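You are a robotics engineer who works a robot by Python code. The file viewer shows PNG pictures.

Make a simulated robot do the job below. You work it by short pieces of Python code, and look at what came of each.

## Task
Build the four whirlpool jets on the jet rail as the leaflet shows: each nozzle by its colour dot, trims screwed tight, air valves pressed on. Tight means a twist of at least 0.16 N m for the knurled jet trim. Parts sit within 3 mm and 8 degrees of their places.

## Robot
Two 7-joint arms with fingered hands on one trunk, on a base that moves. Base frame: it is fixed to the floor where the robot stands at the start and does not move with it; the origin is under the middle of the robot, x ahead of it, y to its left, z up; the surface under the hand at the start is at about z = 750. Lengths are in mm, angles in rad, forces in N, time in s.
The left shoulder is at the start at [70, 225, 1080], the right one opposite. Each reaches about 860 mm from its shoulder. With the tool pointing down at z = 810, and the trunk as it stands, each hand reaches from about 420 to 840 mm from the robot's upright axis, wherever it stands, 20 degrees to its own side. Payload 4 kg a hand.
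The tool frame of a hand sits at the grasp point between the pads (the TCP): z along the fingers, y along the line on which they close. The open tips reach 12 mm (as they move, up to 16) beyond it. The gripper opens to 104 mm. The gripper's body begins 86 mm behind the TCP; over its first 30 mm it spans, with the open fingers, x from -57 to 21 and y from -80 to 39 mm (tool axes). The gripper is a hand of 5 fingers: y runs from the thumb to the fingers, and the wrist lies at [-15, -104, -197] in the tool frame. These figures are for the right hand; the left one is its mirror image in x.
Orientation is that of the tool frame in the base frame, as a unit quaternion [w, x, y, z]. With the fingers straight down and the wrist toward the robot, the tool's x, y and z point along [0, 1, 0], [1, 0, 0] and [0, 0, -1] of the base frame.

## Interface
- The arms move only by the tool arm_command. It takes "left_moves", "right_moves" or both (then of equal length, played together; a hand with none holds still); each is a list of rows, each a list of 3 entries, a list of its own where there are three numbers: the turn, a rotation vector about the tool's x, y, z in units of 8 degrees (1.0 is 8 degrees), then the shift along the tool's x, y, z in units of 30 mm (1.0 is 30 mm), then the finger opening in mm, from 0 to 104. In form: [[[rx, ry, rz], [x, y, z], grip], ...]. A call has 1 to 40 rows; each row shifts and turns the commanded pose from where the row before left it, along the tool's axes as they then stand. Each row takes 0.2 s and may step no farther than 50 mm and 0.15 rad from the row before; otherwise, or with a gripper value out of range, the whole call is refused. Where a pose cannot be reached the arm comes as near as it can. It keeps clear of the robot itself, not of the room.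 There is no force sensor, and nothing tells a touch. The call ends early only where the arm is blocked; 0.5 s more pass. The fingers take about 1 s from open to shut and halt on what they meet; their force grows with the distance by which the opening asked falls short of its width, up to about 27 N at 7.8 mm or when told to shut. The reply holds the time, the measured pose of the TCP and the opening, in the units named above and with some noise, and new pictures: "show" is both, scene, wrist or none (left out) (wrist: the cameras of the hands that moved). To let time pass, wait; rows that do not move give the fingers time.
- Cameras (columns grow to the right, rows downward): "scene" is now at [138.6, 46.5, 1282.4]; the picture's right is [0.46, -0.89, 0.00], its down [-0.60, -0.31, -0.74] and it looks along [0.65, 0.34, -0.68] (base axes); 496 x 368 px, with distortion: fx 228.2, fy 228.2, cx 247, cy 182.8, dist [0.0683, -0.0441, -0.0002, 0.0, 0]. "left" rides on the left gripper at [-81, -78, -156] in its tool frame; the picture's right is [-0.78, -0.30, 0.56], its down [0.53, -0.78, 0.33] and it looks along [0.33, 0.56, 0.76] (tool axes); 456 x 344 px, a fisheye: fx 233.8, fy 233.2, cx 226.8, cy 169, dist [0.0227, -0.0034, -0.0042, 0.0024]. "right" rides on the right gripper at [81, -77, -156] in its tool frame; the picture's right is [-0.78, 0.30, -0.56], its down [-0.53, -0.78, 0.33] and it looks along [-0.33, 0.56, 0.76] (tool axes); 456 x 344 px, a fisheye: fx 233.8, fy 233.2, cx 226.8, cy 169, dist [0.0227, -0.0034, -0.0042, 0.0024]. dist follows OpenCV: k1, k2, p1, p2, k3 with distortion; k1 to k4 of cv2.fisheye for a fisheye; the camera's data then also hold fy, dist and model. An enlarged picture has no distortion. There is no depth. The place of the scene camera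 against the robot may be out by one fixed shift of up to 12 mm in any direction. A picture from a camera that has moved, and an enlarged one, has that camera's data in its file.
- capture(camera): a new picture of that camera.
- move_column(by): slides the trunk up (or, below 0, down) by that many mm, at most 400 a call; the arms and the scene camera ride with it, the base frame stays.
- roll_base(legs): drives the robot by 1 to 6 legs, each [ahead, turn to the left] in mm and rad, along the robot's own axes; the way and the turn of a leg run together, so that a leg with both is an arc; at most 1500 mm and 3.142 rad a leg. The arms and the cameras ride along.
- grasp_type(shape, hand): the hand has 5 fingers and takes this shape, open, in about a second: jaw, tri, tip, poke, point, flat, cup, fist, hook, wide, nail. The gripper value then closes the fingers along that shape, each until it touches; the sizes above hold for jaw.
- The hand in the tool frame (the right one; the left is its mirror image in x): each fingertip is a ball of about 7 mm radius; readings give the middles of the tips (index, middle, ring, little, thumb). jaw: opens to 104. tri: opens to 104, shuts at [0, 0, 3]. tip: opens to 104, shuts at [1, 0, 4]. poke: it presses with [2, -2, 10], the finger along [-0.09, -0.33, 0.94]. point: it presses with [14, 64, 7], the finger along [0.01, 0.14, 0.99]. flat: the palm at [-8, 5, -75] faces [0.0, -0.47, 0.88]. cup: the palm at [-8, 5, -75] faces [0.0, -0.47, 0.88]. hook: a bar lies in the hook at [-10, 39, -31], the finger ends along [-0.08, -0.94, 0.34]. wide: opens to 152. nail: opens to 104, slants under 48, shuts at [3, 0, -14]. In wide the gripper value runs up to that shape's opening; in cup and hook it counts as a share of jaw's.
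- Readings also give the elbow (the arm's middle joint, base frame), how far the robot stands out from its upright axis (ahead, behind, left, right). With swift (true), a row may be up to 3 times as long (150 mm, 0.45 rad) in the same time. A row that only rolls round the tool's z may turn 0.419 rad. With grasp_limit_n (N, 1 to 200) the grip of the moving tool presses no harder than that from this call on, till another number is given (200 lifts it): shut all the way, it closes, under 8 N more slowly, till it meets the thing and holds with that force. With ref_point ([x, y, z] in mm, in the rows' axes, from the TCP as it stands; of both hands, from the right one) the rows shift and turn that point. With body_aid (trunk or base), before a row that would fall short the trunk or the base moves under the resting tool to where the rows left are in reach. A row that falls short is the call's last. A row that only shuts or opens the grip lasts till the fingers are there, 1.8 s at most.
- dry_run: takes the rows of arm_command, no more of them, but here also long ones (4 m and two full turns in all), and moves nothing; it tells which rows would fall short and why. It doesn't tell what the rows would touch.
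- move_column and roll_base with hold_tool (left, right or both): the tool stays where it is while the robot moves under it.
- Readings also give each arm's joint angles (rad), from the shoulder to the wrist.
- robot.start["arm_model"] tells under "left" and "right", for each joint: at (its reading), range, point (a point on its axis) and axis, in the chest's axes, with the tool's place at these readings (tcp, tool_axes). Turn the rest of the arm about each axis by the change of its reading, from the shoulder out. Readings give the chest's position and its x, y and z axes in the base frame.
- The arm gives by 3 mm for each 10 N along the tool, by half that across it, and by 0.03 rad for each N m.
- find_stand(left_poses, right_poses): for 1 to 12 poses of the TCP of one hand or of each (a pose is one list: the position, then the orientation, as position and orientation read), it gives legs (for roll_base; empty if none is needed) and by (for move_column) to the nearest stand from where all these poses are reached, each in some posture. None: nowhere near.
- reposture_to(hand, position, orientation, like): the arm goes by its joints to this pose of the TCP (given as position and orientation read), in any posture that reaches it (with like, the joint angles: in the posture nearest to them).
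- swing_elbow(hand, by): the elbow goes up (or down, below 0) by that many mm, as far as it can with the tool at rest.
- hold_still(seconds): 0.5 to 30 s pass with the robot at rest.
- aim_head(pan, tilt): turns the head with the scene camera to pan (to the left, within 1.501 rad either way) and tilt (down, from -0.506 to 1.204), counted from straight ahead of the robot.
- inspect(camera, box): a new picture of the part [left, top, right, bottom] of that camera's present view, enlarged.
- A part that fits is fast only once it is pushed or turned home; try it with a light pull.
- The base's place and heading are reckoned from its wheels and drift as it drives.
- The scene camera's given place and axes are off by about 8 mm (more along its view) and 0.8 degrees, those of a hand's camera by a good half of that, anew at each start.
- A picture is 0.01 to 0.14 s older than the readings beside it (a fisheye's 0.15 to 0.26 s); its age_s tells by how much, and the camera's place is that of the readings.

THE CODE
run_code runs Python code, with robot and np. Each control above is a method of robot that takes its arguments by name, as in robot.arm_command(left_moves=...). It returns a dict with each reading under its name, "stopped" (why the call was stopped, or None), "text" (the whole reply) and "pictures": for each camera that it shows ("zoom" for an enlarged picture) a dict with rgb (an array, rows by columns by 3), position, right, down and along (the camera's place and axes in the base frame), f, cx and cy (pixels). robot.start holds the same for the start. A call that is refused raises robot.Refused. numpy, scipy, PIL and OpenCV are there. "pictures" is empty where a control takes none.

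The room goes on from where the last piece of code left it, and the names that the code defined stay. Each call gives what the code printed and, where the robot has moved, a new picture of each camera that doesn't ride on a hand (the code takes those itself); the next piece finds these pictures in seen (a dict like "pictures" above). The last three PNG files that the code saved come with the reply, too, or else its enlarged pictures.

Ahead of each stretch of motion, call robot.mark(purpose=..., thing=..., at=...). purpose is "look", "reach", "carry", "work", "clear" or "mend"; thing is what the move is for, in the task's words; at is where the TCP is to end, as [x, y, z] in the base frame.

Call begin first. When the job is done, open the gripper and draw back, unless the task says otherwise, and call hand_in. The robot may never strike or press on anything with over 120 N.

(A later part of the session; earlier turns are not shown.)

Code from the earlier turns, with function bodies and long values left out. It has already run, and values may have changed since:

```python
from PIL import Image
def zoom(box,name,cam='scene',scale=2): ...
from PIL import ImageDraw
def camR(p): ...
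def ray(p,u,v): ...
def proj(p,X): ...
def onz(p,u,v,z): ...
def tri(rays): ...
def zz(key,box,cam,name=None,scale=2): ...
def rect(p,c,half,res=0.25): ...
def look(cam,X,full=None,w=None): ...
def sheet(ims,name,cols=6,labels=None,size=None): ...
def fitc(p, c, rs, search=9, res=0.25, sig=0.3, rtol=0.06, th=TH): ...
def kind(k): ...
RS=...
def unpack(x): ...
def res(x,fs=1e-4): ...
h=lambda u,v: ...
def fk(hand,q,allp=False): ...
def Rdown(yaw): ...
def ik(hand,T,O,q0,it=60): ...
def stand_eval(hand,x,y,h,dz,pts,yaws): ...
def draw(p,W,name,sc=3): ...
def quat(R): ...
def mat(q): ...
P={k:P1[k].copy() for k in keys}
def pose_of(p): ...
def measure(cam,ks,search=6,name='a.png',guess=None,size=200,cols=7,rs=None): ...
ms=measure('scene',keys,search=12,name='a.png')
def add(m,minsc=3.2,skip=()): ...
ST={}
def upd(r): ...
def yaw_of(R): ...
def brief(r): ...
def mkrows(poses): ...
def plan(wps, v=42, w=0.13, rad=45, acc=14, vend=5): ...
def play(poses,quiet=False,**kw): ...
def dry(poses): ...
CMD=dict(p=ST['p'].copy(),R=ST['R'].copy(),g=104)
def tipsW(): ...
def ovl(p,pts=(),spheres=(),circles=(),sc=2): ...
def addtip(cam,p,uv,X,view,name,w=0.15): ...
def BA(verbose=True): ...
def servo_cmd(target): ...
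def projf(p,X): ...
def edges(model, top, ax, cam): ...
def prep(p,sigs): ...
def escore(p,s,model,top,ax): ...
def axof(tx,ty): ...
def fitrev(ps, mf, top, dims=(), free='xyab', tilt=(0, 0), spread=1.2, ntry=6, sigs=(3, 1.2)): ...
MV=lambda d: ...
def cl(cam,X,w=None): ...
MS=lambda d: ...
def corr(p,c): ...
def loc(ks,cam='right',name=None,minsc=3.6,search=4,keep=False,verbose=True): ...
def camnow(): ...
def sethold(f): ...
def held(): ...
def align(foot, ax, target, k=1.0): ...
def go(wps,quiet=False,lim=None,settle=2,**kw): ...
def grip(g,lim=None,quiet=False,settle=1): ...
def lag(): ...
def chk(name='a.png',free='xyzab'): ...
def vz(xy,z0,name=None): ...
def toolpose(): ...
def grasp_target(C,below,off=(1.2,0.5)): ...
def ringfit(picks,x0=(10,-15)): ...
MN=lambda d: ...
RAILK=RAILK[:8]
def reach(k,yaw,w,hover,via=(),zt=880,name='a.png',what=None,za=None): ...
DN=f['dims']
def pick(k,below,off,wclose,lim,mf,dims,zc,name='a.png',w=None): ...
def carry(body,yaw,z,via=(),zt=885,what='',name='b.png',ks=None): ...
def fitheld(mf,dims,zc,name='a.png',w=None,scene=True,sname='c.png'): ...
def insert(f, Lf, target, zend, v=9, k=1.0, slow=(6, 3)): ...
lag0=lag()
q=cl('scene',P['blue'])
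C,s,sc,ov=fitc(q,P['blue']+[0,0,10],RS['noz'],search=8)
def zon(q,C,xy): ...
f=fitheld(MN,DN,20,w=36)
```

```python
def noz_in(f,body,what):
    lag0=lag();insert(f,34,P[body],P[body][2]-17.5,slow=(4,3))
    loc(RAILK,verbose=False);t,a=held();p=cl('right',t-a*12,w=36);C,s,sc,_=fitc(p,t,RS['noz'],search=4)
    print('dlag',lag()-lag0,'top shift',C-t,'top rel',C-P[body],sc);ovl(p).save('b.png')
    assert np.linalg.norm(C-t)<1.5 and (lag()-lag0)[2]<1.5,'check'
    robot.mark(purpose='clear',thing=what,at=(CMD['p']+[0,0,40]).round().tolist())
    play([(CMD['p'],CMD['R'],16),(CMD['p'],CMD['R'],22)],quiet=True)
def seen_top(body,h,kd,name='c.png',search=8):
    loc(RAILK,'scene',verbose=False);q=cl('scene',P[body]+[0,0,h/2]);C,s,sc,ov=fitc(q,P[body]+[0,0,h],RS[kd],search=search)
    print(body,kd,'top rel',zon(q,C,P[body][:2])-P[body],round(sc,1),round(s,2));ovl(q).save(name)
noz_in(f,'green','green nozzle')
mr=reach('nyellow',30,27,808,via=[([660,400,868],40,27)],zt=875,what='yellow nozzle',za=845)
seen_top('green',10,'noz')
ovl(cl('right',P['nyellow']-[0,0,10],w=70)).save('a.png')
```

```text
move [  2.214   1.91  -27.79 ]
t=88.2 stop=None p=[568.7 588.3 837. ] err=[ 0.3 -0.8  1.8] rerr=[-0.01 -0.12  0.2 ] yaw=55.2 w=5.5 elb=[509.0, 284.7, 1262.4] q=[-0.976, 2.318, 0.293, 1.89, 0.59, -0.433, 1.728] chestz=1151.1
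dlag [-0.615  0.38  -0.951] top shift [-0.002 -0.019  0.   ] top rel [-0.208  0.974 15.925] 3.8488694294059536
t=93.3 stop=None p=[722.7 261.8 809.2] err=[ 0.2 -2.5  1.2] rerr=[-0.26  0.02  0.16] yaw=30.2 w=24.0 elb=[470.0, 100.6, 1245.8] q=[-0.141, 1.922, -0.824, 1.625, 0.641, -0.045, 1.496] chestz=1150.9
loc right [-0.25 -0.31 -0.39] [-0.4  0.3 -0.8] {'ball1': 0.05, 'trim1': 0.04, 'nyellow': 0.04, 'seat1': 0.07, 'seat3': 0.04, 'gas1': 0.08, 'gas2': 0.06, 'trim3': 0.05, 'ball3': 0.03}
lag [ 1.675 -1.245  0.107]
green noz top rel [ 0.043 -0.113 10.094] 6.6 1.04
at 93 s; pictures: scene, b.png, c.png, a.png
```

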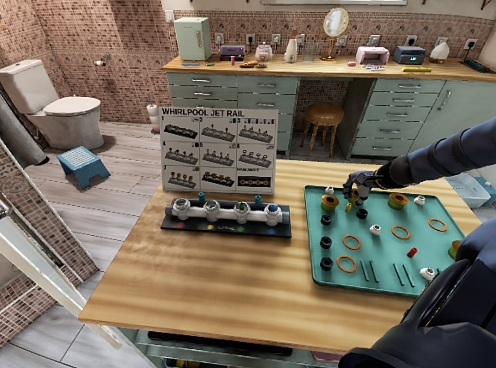

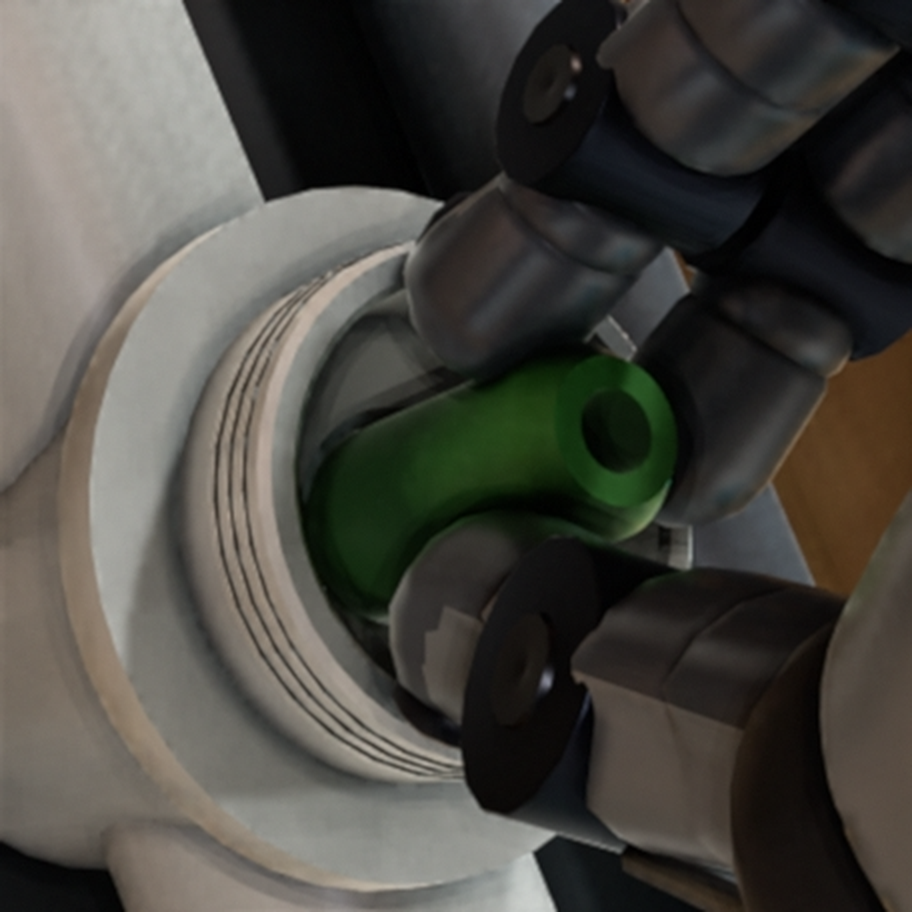

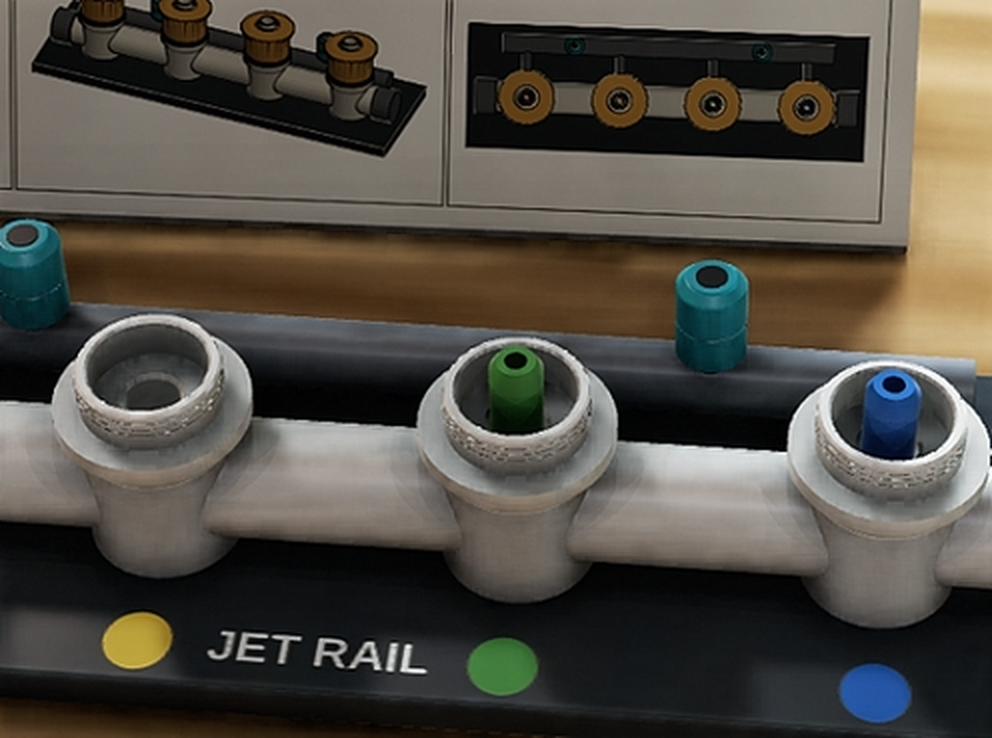

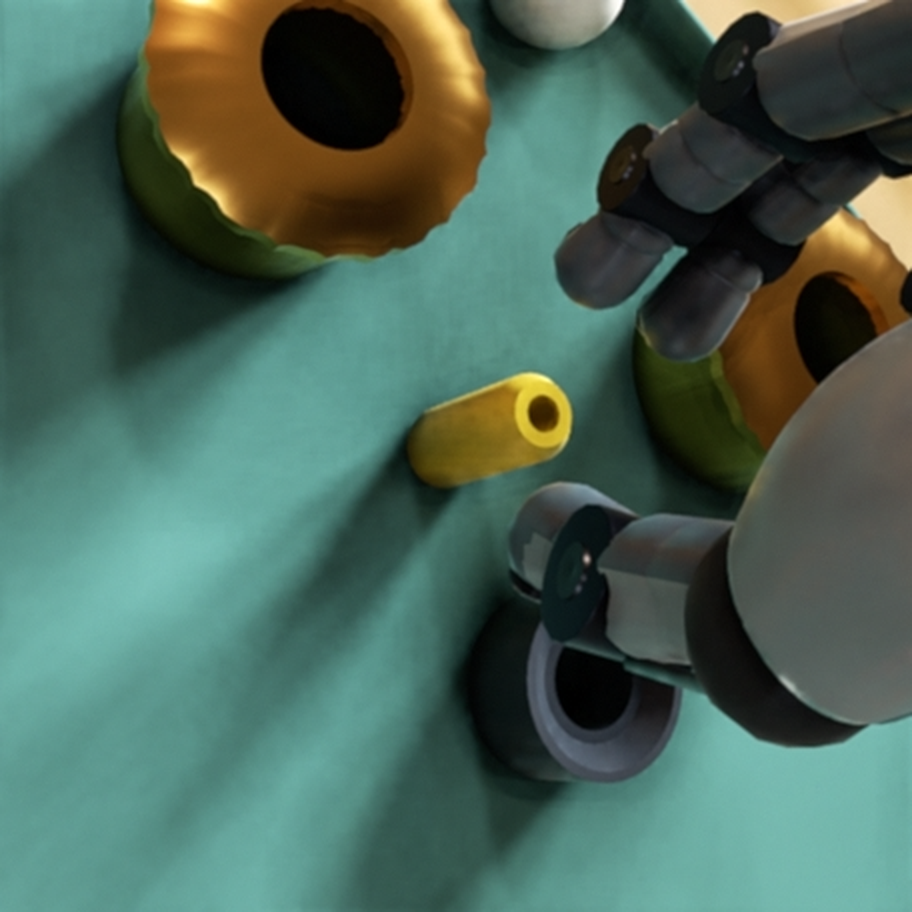

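```python
f=pick('nyellow',4,(0.8,0.6),22,5,MN,DN,17,name='tmp.jpg')
assert f['sc']>1.2 and np.abs(f['tilt']).max()<5
OFFR=np.array([0.3,1.0])
mr=carry('yellow',62,863,via=[([620,470,892],48,None)],zt=890,what='yellow nozzle')
f=fitheld(MN,DN,20,w=36)
```

```text
corr [ -0.229   1.153 -24.414]
t=95.5 stop=None p=[722.4 263.1 783.3] err=[ 0.1 -2.3 -0.3] rerr=[-0.26  0.02  0.16] yaw=30.2 w=5.9 elb=[472.2, 92.7, 1222.8] q=[-0.141, 1.84, -0.805, 1.592, 0.614, -0.079, 1.468] chestz=1150.9
[[9.0, 9.0, 4.0], [-9.5, 10.0, 4.2], [0.0, -10.7, 2.6]]
moved [-0.047 -0.228  0.   ] tilt [ 0.012 -0.254] sc 1.82 lag [ 1.428 -0.398 -0.805]
in tool [ 0.066  0.197 -4.7  ]
t=99.5 stop=None p=[543.9 677.6 862.9] err=[ 0.  -2.8 -0.1] rerr=[ 0.11 -0.03 -0.02] yaw=62.0 w=3.6 elb=[502.9, 340.5, 1258.8] q=[-1.086, 2.454, 0.531, 1.717, 1.058, -0.417, 1.281] chestz=1152.3
loc right [ 0.78 -0.23 -0.07] [-0.2  3.6  2.7] {'green': 0.09, 'red': 0.09, 'gdot': 0.08, 'ydot': 0.02, 'rdot': 0.04}
lag [ 0.536 -1.375 -1.079]
shift [1.033 0.838 0.   ] top [544.788 678.772 868.43 ] tilt [1.925 1.185] was [ 0.229 -0.435] sc 2.54
at 100 s; pictures: scene, b.png, a.png, c.png
```

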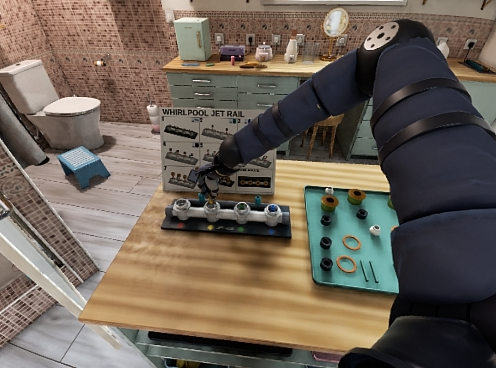

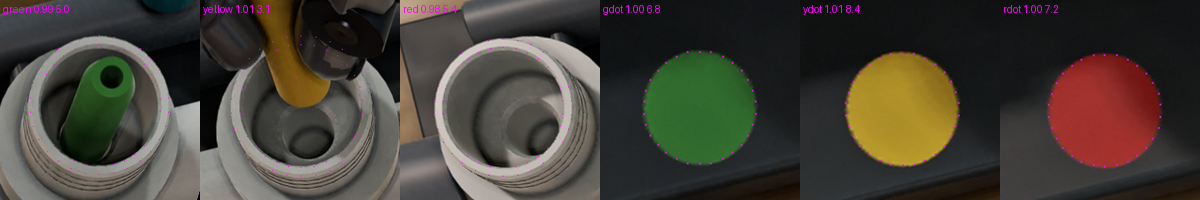

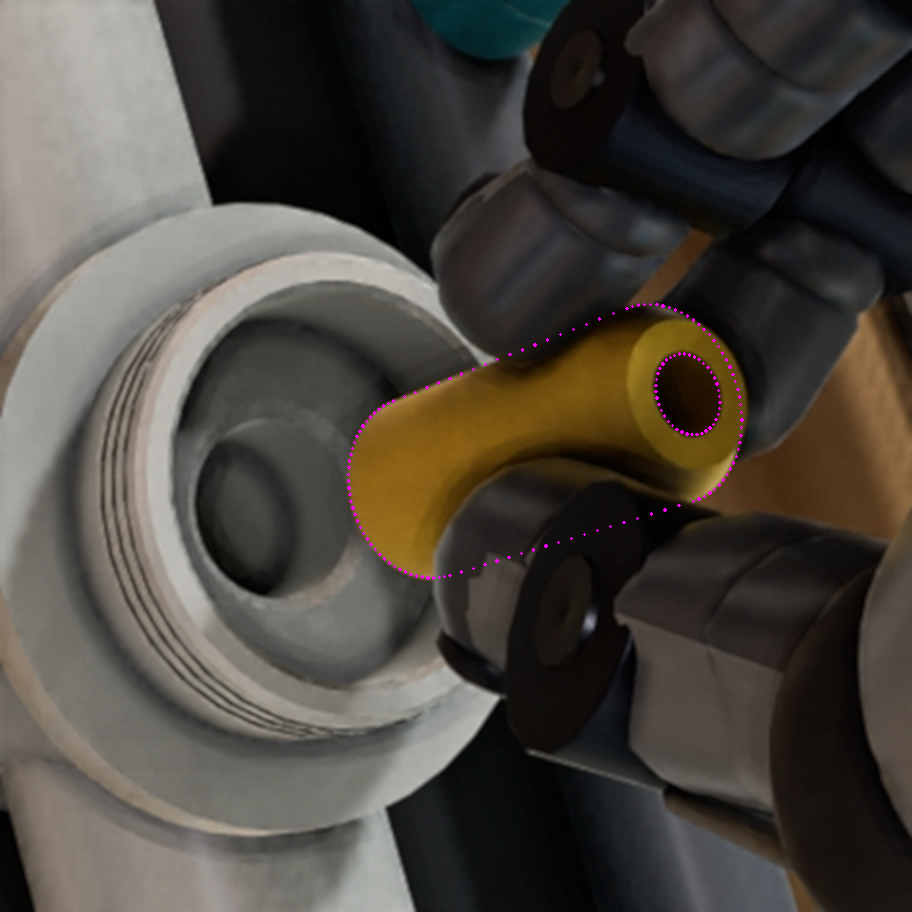

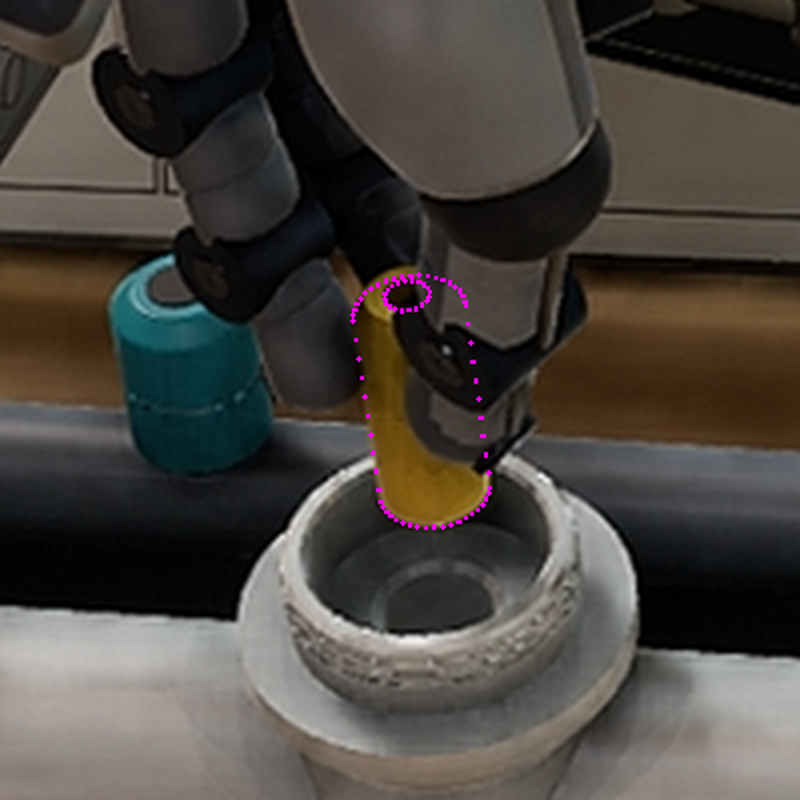

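```python
noz_in(f,'yellow','yellow nozzle')
mr=reach('nred',15,28,806,via=[([610,400,870],35,28)],zt=878,what='red nozzle',za=845)
seen_top('yellow',10,'noz')
```

```text
move [ -1.197   1.761 -27.288]
t=101.2 stop=None p=[542.5 679.9 835.7] err=[-0.2 -2.3 -0. ] rerr=[-0.02 -0.02  0.21] yaw=62.2 w=4.4 elb=[508.5, 350.3, 1240.4] q=[-1.164, 2.466, 0.541, 1.71, 0.81, -0.429, 1.497] chestz=1153.3
dlag [0.334 0.799 0.793] top shift [-0.398 -0.206  0.   ] top rel [-0.522  0.615 16.964] 4.605280296317281
t=107.4 stop=None p=[602.7  97.3 806.7] err=[ 1.  -2.   0.7] rerr=[-0.3  -0.2  -0.05] yaw=15.0 w=28.4 elb=[332.9, -20.8, 1254.4] q=[0.944, 2.203, -1.934, 1.925, 0.133, -0.161, 1.768] chestz=1153.6
loc right [ 0.59 -0.56  0.38] [ 1.  -2.3  1.1] {'ball1': 0.0, 'trim1': 0.02, 'seat1': 0.06, 'seat3': 0.04, 'gas1': 0.04, 'gas2': 0.07, 'trim2': 0.01, 'seat2': 0.06, 'ball3': 0.04, 'gas3': 0.11, 'nred': 0.01, 'trim4': 0.02, 'ball4': 0.05}
lag [ 1.373 -1.136  0.454]
yellow noz top rel [ 0.053 -0.086 10.158] 8.2 1.03
at 107 s; pictures: scene, b.png, a.png, c.png
```

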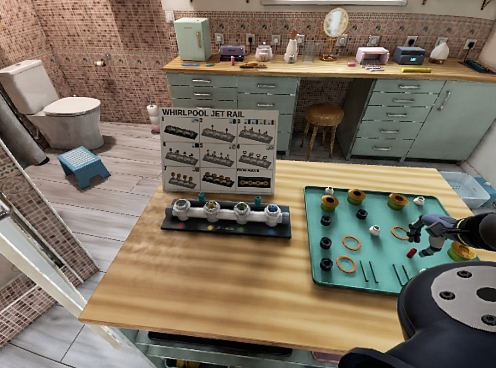

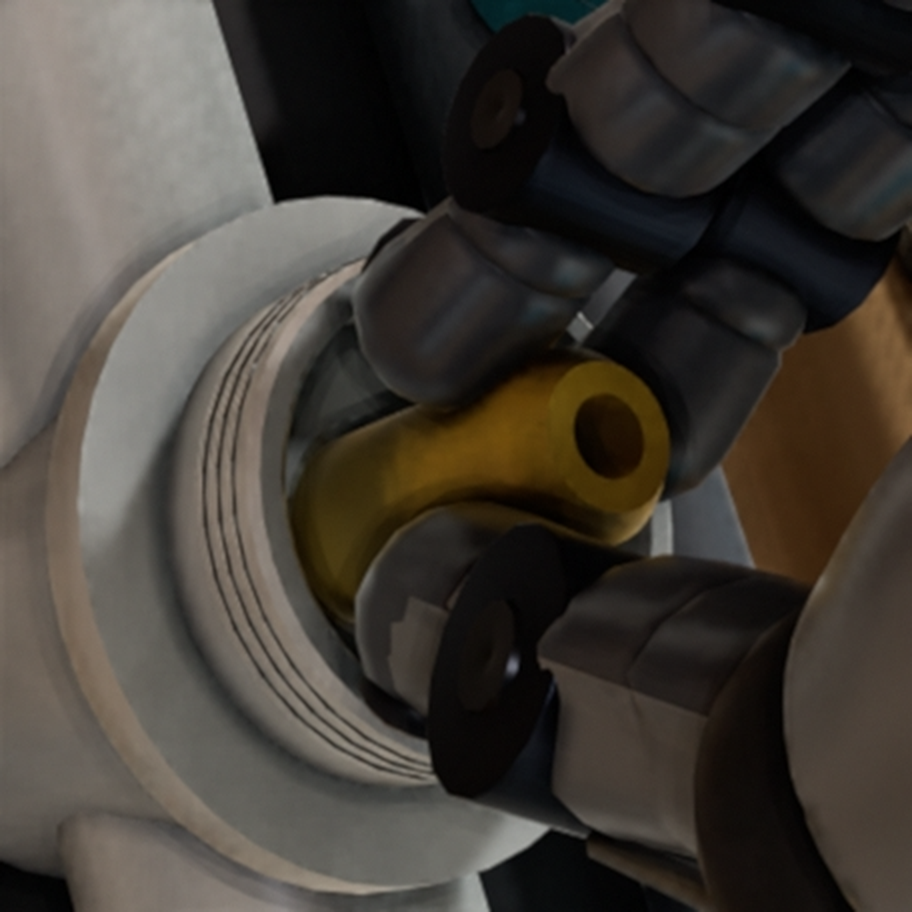

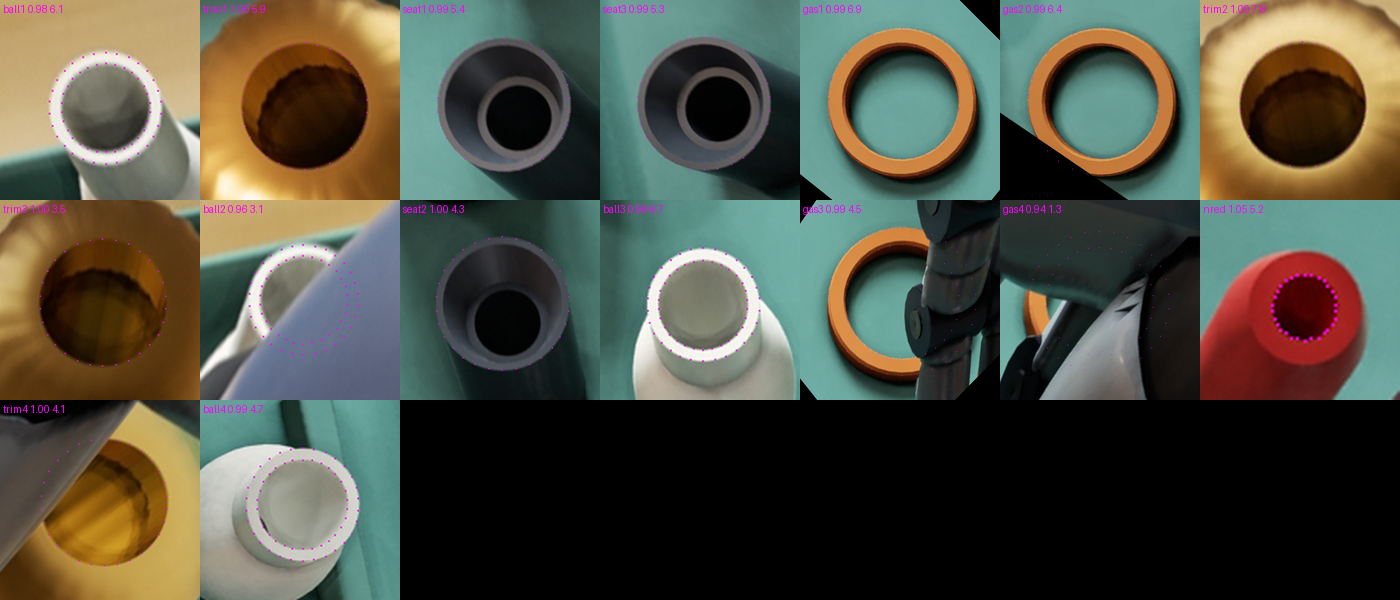

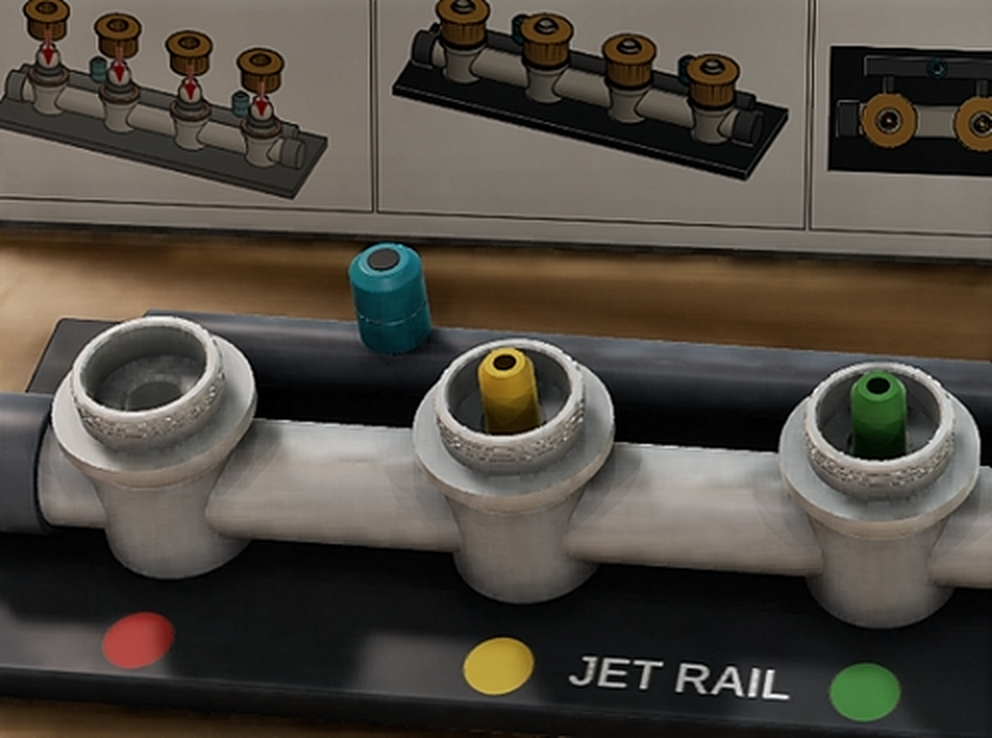

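```python
f=pick('nred',4,(0.6,0.7),22,4,MN,DN,17,name='tmp.jpg')
assert f['sc']>1.2 and np.abs(f['tilt']).max()<5
mr=carry('red',66,863,via=[([590,420,892],40,None)],zt=892,what='red nozzle')
f=fitheld(MN,DN,20,w=36)
```

```text
corr [ -0.31    1.064 -22.887]
t=110.1 stop=None p=[601.   99.1 783.6] err=[-0.4 -1.3  0.5] rerr=[-0.3  -0.2  -0.05] yaw=15.0 w=8.2 elb=[338.4, -23.8, 1229.9] q=[1.052, 2.164, -2.033, 1.89, 0.096, -0.185, 1.761] chestz=1153.6
[[9.2, 10.6, 4.0], [-9.7, 10.9, 4.2], [0.2, -11.4, 2.5]]
moved [-0.488 -0.492  0.   ] tilt [-0.003 -0.79 ] sc 1.96 lag [ 1.726 -1.006 -0.886]
in tool [ 0.262 -0.267 -5.297]
t=115.8 stop=None p=[521.  771.6 862.9] err=[-0.3 -2.3 -0.1] rerr=[ 0.22 -0.05 -0.13] yaw=65.9 w=9.7 elb=[467.6, 365.4, 985.9] q=[0.925, 0.534, -0.799, 1.447, 0.709, -1.241, 0.398] chestz=1152.0
loc right [ 0.14 -0.18 -0.36] [2.3 3.7 1.3] {'yellow': 0.07, 'ydot': 0.08, 'rdot': 0.07}
lag [-0.621 -1.197 -1.425]
shift [0.69  0.606 0.   ] top [520.585 772.03  868.858] tilt [2.256 0.988] was [ 0.602 -0.719] sc 2.22
at 116 s; pictures: scene, b.png, a.png, c.png
```

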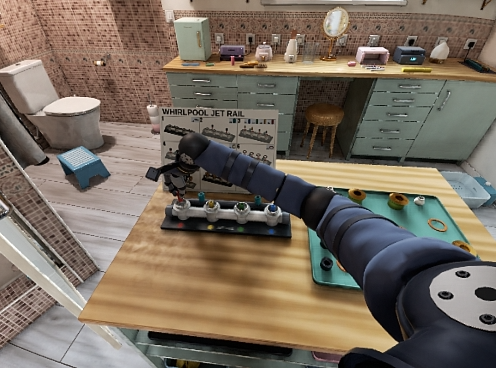

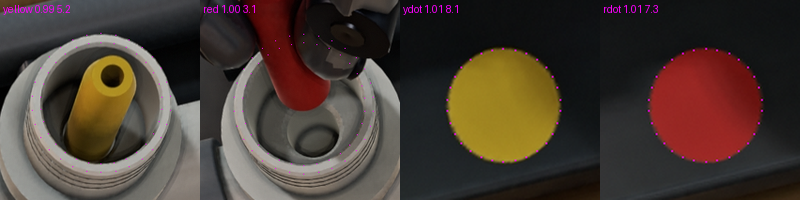

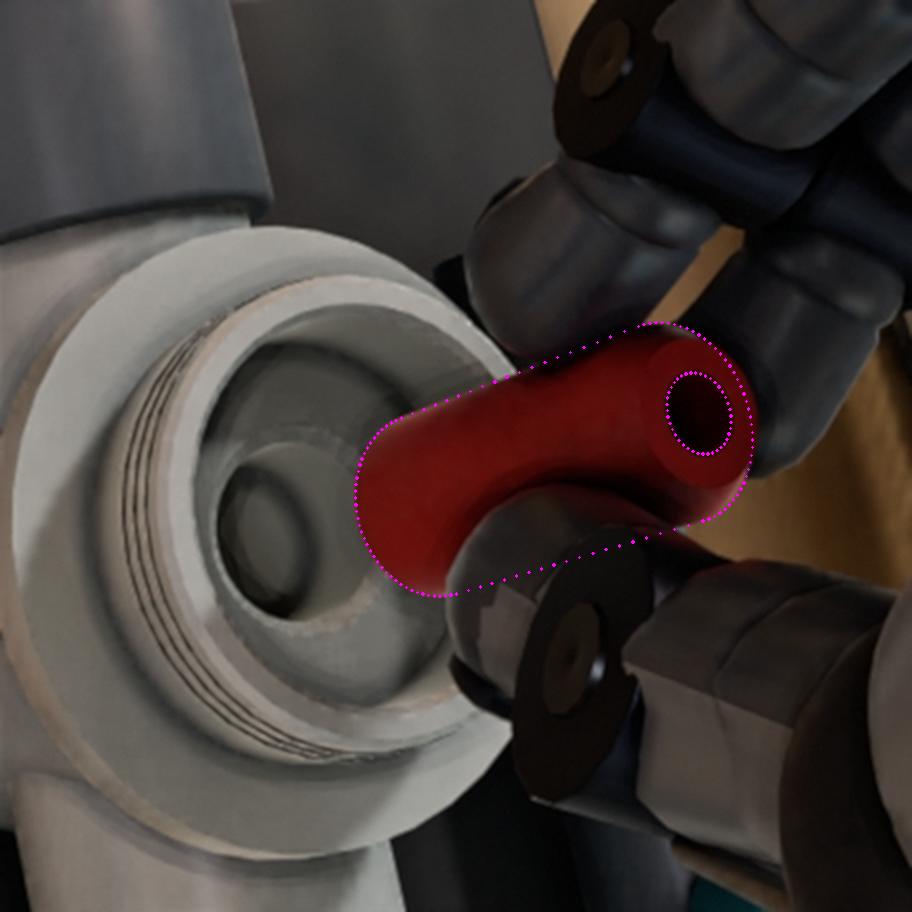

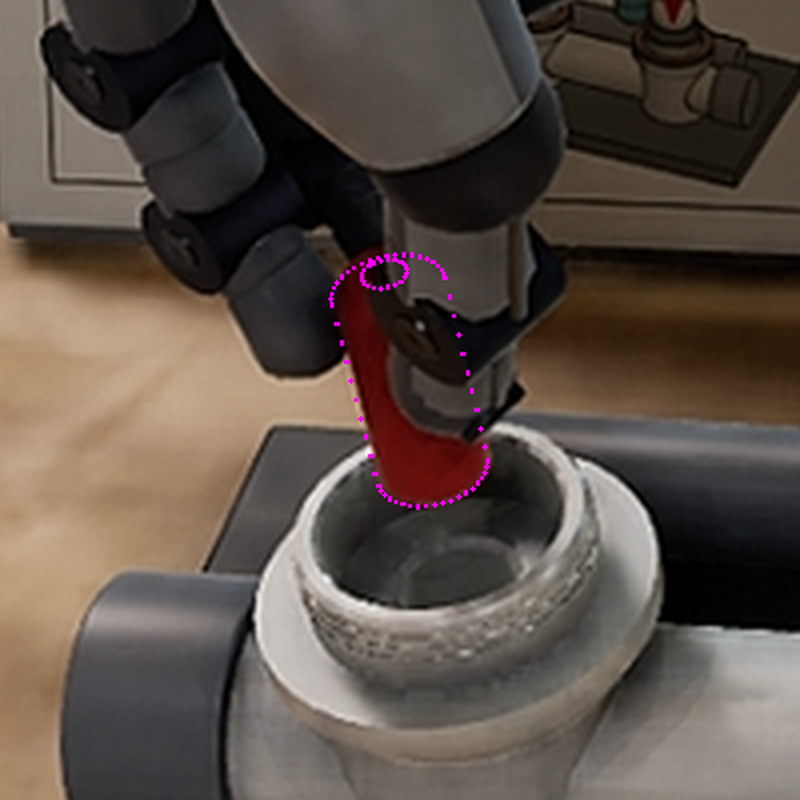

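```python
m=measure('right',['red'],search=3,name=None)['red'];print(m['dC'],m['sc'])
# knuckles in the tool frame from the present hand picture
tp,tR=toolpose();p=f['ps'][0]
for n,uv,x in[('index DIP',(605,58),17),('thumb IP',(573,658),8.5)]:
    o,d=ray(p,uv[0]/2-.25,uv[1]/2-.25);o=tR.T@(o-tp);d=tR.T@d;print(n,o+d*(x-o[0])/d[0])
print(ST['tips'])
noz_in(f,'red','red nozzle')
def recorr(o,cam):
    q=dict(o['p']);q['position']=o['o'];q['right'],q['down'],q['along']=o['R'].T;return corr(q,cam)
ims=[]
for k in['seat4','seat3','seat1','gas2']:
    q=recorr(ms[k],'scene');im=Image.fromarray(rect(q,np.r_[P[k][:2],767],70,0.35));d=ImageDraw.Draw(im)
    for r_ in(20,30,40,50,60): d.ellipse([200-r_/.35,200-r_/.35,200+r_/.35,200+r_/.35],outline=(255,0,255))
    ims.append(im)
sheet(ims,'a.png',4)
```

```text
[-0.158 -0.562  0.   ] 3.12297704261374
index DIP [17.    18.755 -8.034]
thumb IP [  8.5   -22.798 -14.327]
[[  8.2   9.5   4.5]
 [ -8.6   9.3   3.7]
 [-25.2  -5.  -62.2]
 [-37.   -7.5 -67.5]
 [ -0.2 -12.1   1.5]]
move [  0.424   1.895 -27.658]
t=117.4 stop=None p=[521.7 773.7 835.5] err=[-0.  -2.   0.2] rerr=[-0.07 -0.05 -0.13] yaw=65.9 w=9.7 elb=[461.5, 361.4, 972.9] q=[0.88, 0.524, -0.82, 1.435, 0.639, -1.171, 0.412] chestz=1152.0
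dlag [-0.014  1.738  0.608] top shift [ 0.033 -0.175  0.   ] top rel [-0.131  0.463 16.779] 3.1987504133934204
at 120 s; pictures: scene, b.png, a.png
```

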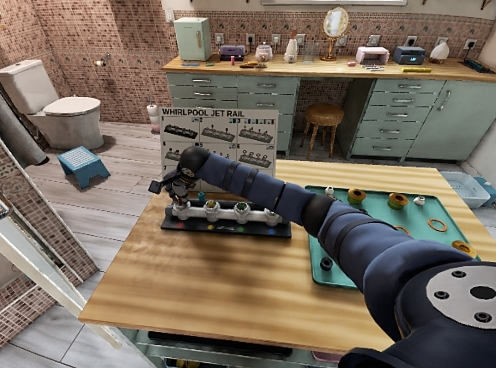

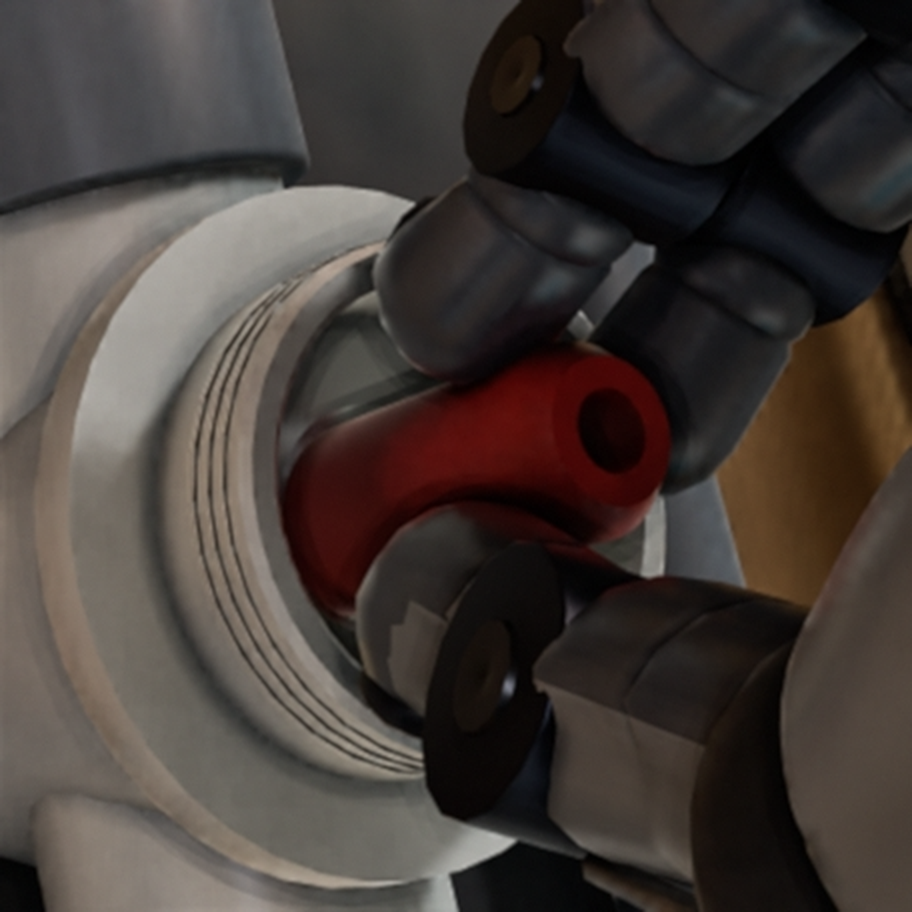

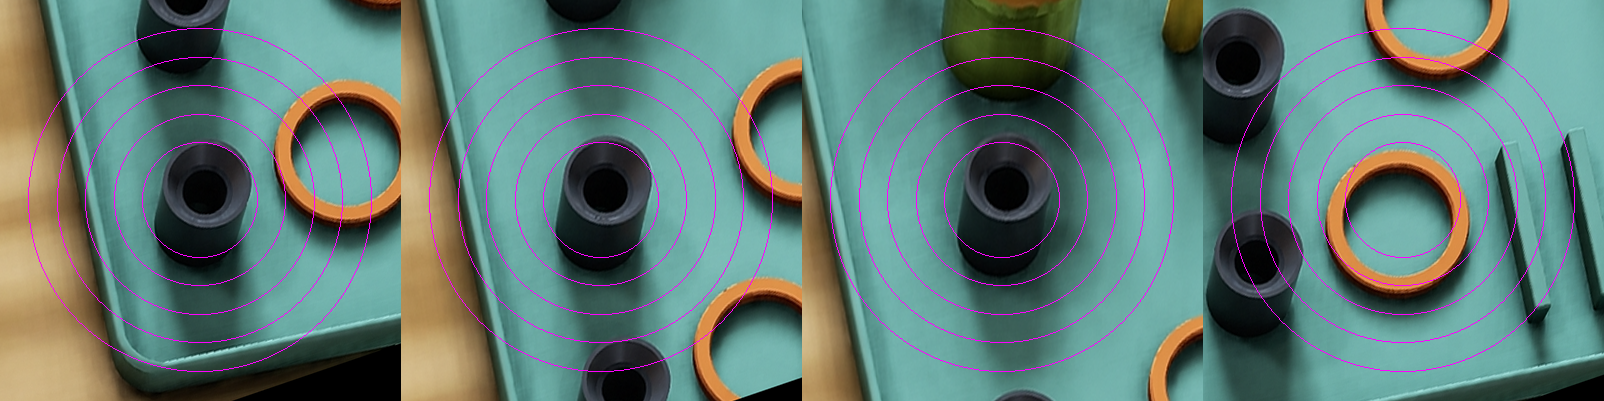

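```python
mr=reach('seat1',55,44,800,via=[([600,500,872],60,44)],zt=878,what='black seat',za=840)
seen_top('red',10,'noz')
C=measure('right',['seat1'],search=3,name=None)['seat1']['C']
MSe=lambda d:[('c',d[0],0,'all',60),('c',d[0],-d[1],'near'),('l',d[0],0,-d[1]),('c',d[2],-d[3],'all')]
p=cl('right',C-[0,0,10],w=36);f=fitrev(p,MSe,C,dims=[15.3,19.5,7.6,6],free='xy0123',spread=.6);print(f['top']-C,f['dims'],f['sc']);DS=f['dims'];f['ims'][0].save('b.png')
```

```text
t=123.5 stop=None p=[651.1 328.6 800.7] err=[ 0.9 -0.6  0.7] rerr=[-0.25 -0.04  0.2 ] yaw=55.2 w=43.0 elb=[452.3, 67.1, 1215.2] q=[0.272, 1.817, -1.038, 1.785, 1.787, -0.148, -0.113] chestz=1150.7
loc right [-0.11 -0.82 -0.28] [0.4 1.7 3.4] {'seat1': 0.05, 'seat3': 0.07, 'seat4': 0.06, 'gas1': 0.07, 'gas2': 0.07, 'trim3': 0.01, 'seat2': 0.09}
lag [ 1.34   1.485 -0.225]
red noz top rel [ 0.133 -0.152  9.945] 7.2 1.04
[-0.018  0.001  0.   ] [15.253 20.111  7.739  3.944] 1.8946104799653736
at 123 s; pictures: scene, a.png, c.png, b.png
```

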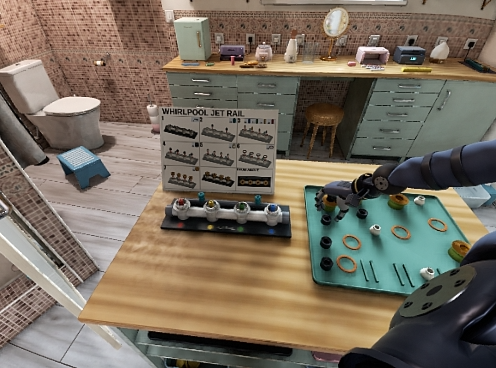

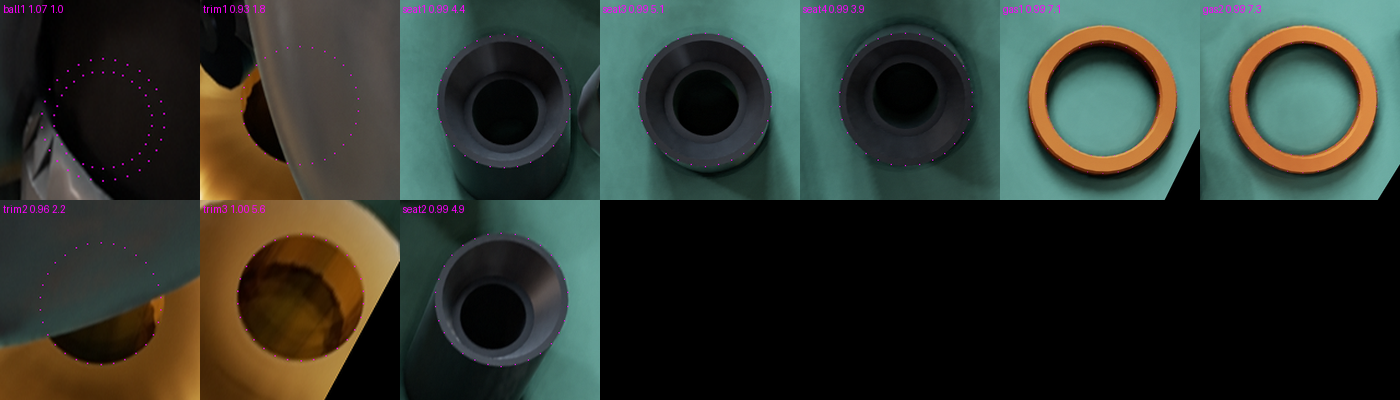

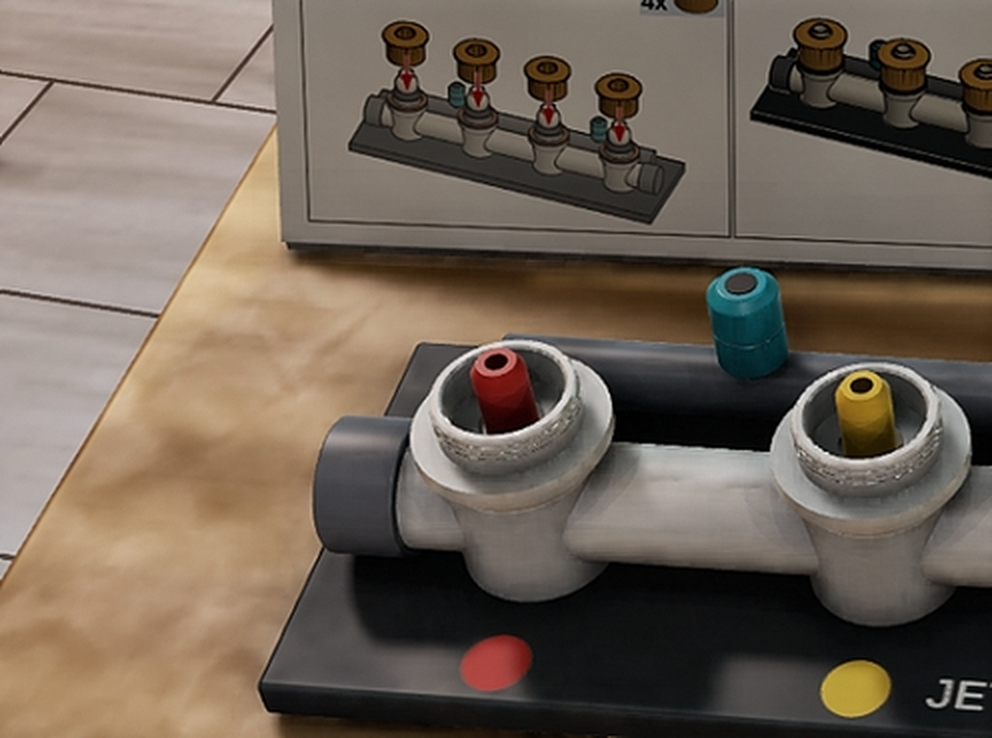

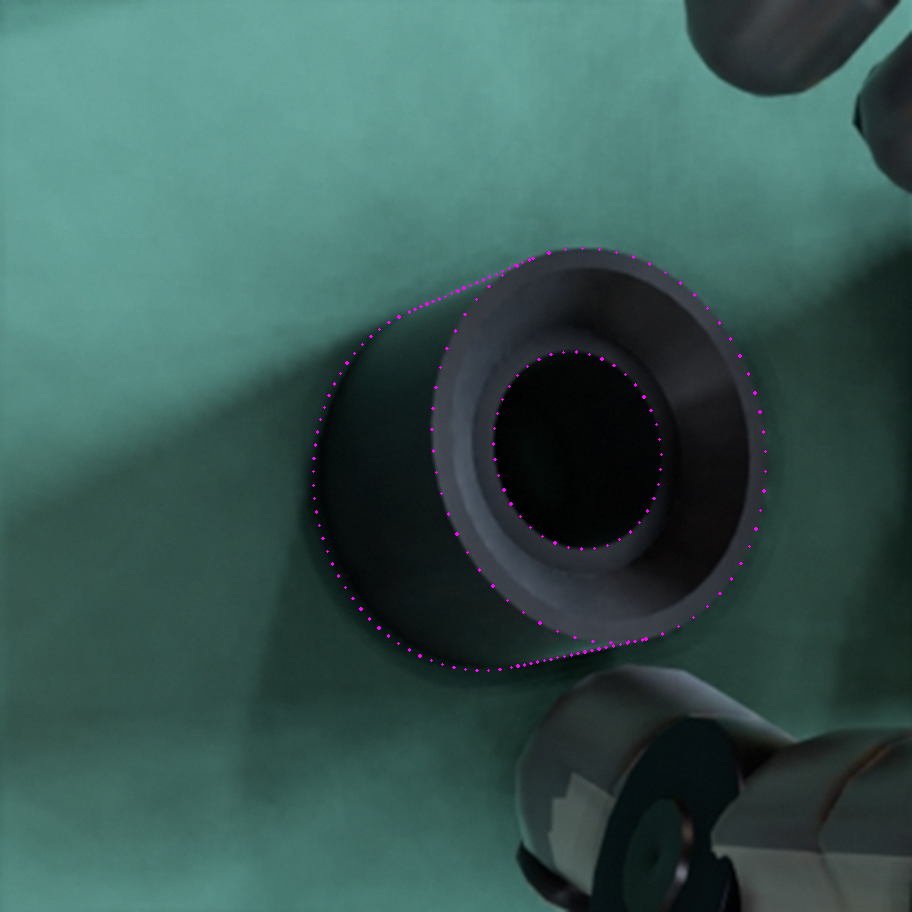

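```python
f=pick('seat1',2.2,(0.4,0.2),38,7,MSe,DS,10,name='tmp.jpg',w=38)
assert f['sc']>1.0 and np.abs(f['tilt']).max()<5
mr=carry('red',66,863,via=[([600,520,885],60,None)],zt=885,what='black seat')
f=fitheld(MSe,DS,18,w=42)
```

```text
corr [  0.024  -0.295 -28.093]
t=125.8 stop=None p=[651.6 326.7 772.6] err=[ 1.4 -2.2  0.7] rerr=[-0.25 -0.04  0.2 ] yaw=55.2 w=22.6 elb=[463.8, 72.5, 1196.0] q=[0.239, 1.752, -1.045, 1.735, 1.737, -0.112, -0.096] chestz=1150.7
[[8.8, 17.1, 5.0], [-8.6, 18.1, 4.0], [0.4, -21.7, 3.6]]
moved [-1.4   -2.793  0.   ] tilt [0.24  0.033] sc 1.66 lag [ 2.589  0.201 -0.745]
in tool [ 1.805 -2.284 -2.802]
t=129.7 stop=None p=[521.6 773.  863.4] err=[ 0.3 -0.9  0.4] rerr=[ 0.25  0.06 -0.13] yaw=65.9 w=22.1 elb=[459.0, 370.7, 979.1] q=[0.888, 0.497, -0.723, 1.44, 0.668, -1.271, 0.356] chestz=1152.2
loc right [ 0.39 -0.25 -0.36] [-0.1  5.9  2. ] {'yellow': 0.03, 'ydot': 0.05, 'rdot': 0.07}
lag [ 0.688 -0.553 -1.332]
shift [0.523 0.497 0.   ] top [519.314 771.202 866.255] tilt [-1.084 -0.92 ] was [ 0.217 -0.436] sc 1.33
at 130 s; pictures: scene, b.png, a.png, c.png
```

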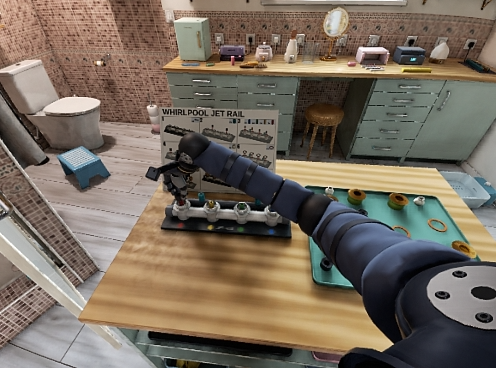

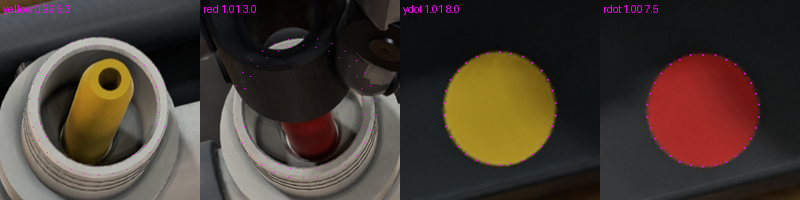

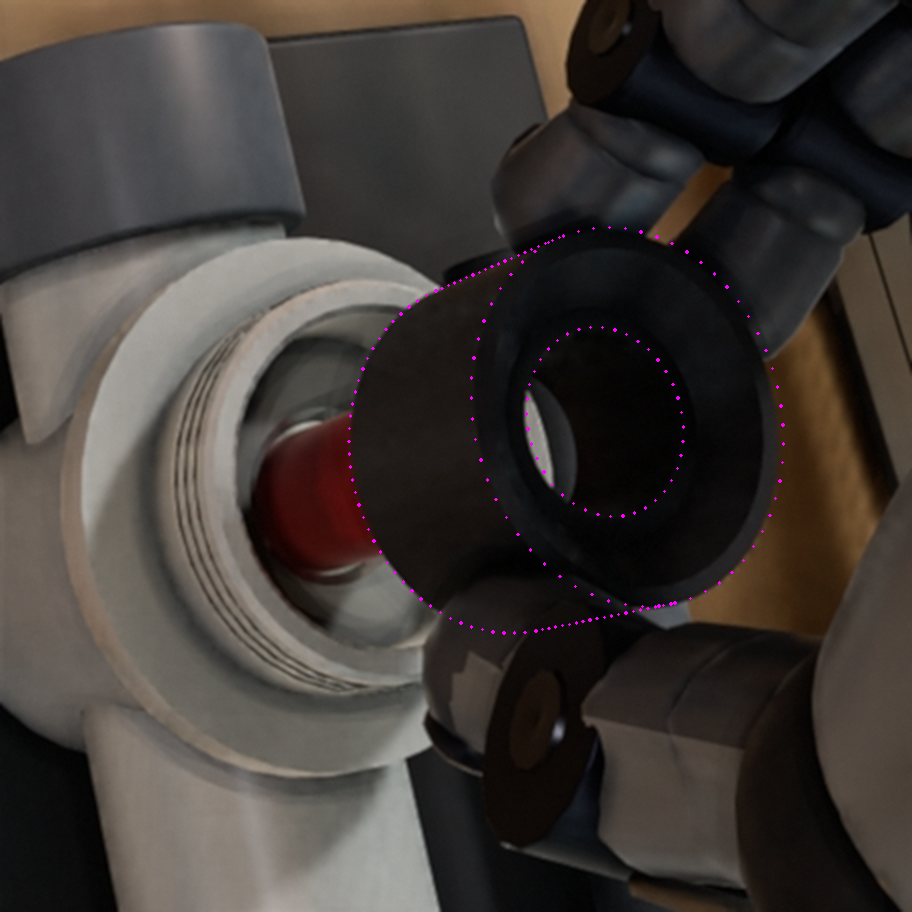

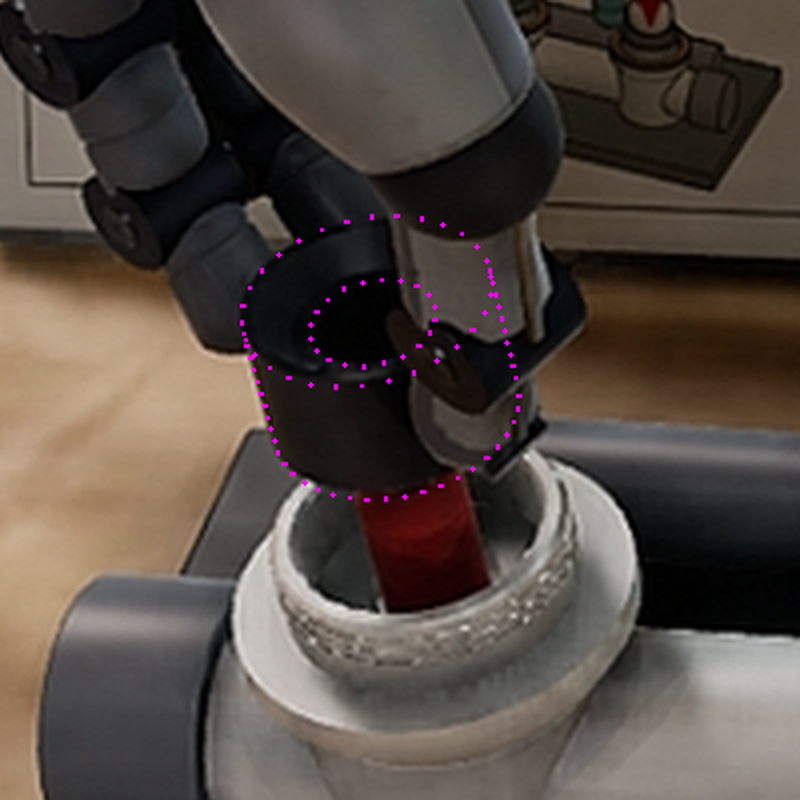

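```python
loc(RAILK,'scene')
def joint(f,mf,dims,free='xyzab',names=('a.png','c.png'),spread=.7):
    g=fitrev(f['ps'],mf,f['top'],dims=dims,tilt=f['ax'][:2],free=free,spread=spread,sigs=(2,1.0));print('joint',g['top'],g['top']-f['top'],'tilt',g['tilt'],g['dims'],round(g['sc'],2))
    g['ps']=f['ps']
    if names:
        up=lambda im:Image.fromarray((255*(np.asarray(im)/255.)**0.6).astype(np.uint8))
        up(g['ims'][0]).save(names[0]);up(g['ims'][1].crop((296,169,696,569)).resize((800,800),Image.LANCZOS)).save(names[1])
    return g
g=joint(f,MSe,DS,names=None);g=joint(f,MSe,DS,'xyzab01')
```

```text
loc scene [0.06 0.02 0.18] [ 0.7 -0.9 -0.7] {'green': 0.03, 'yellow': 0.2, 'gdot': 0.06, 'ydot': 0.11, 'bdot': 0.01, 'rdot': 0.04}
joint [519.328 771.183 866.351] [ 0.014 -0.019  0.096] tilt [-0.926 -0.983] [15.253 20.111  7.739  3.944] 1.2
joint [518.454 770.814 867.196] [-0.861 -0.388  0.941] tilt [ 0.729 -0.539] [15.077 18.839  7.739  3.944] 1.31
at 130 s; pictures: a.png, c.png
```

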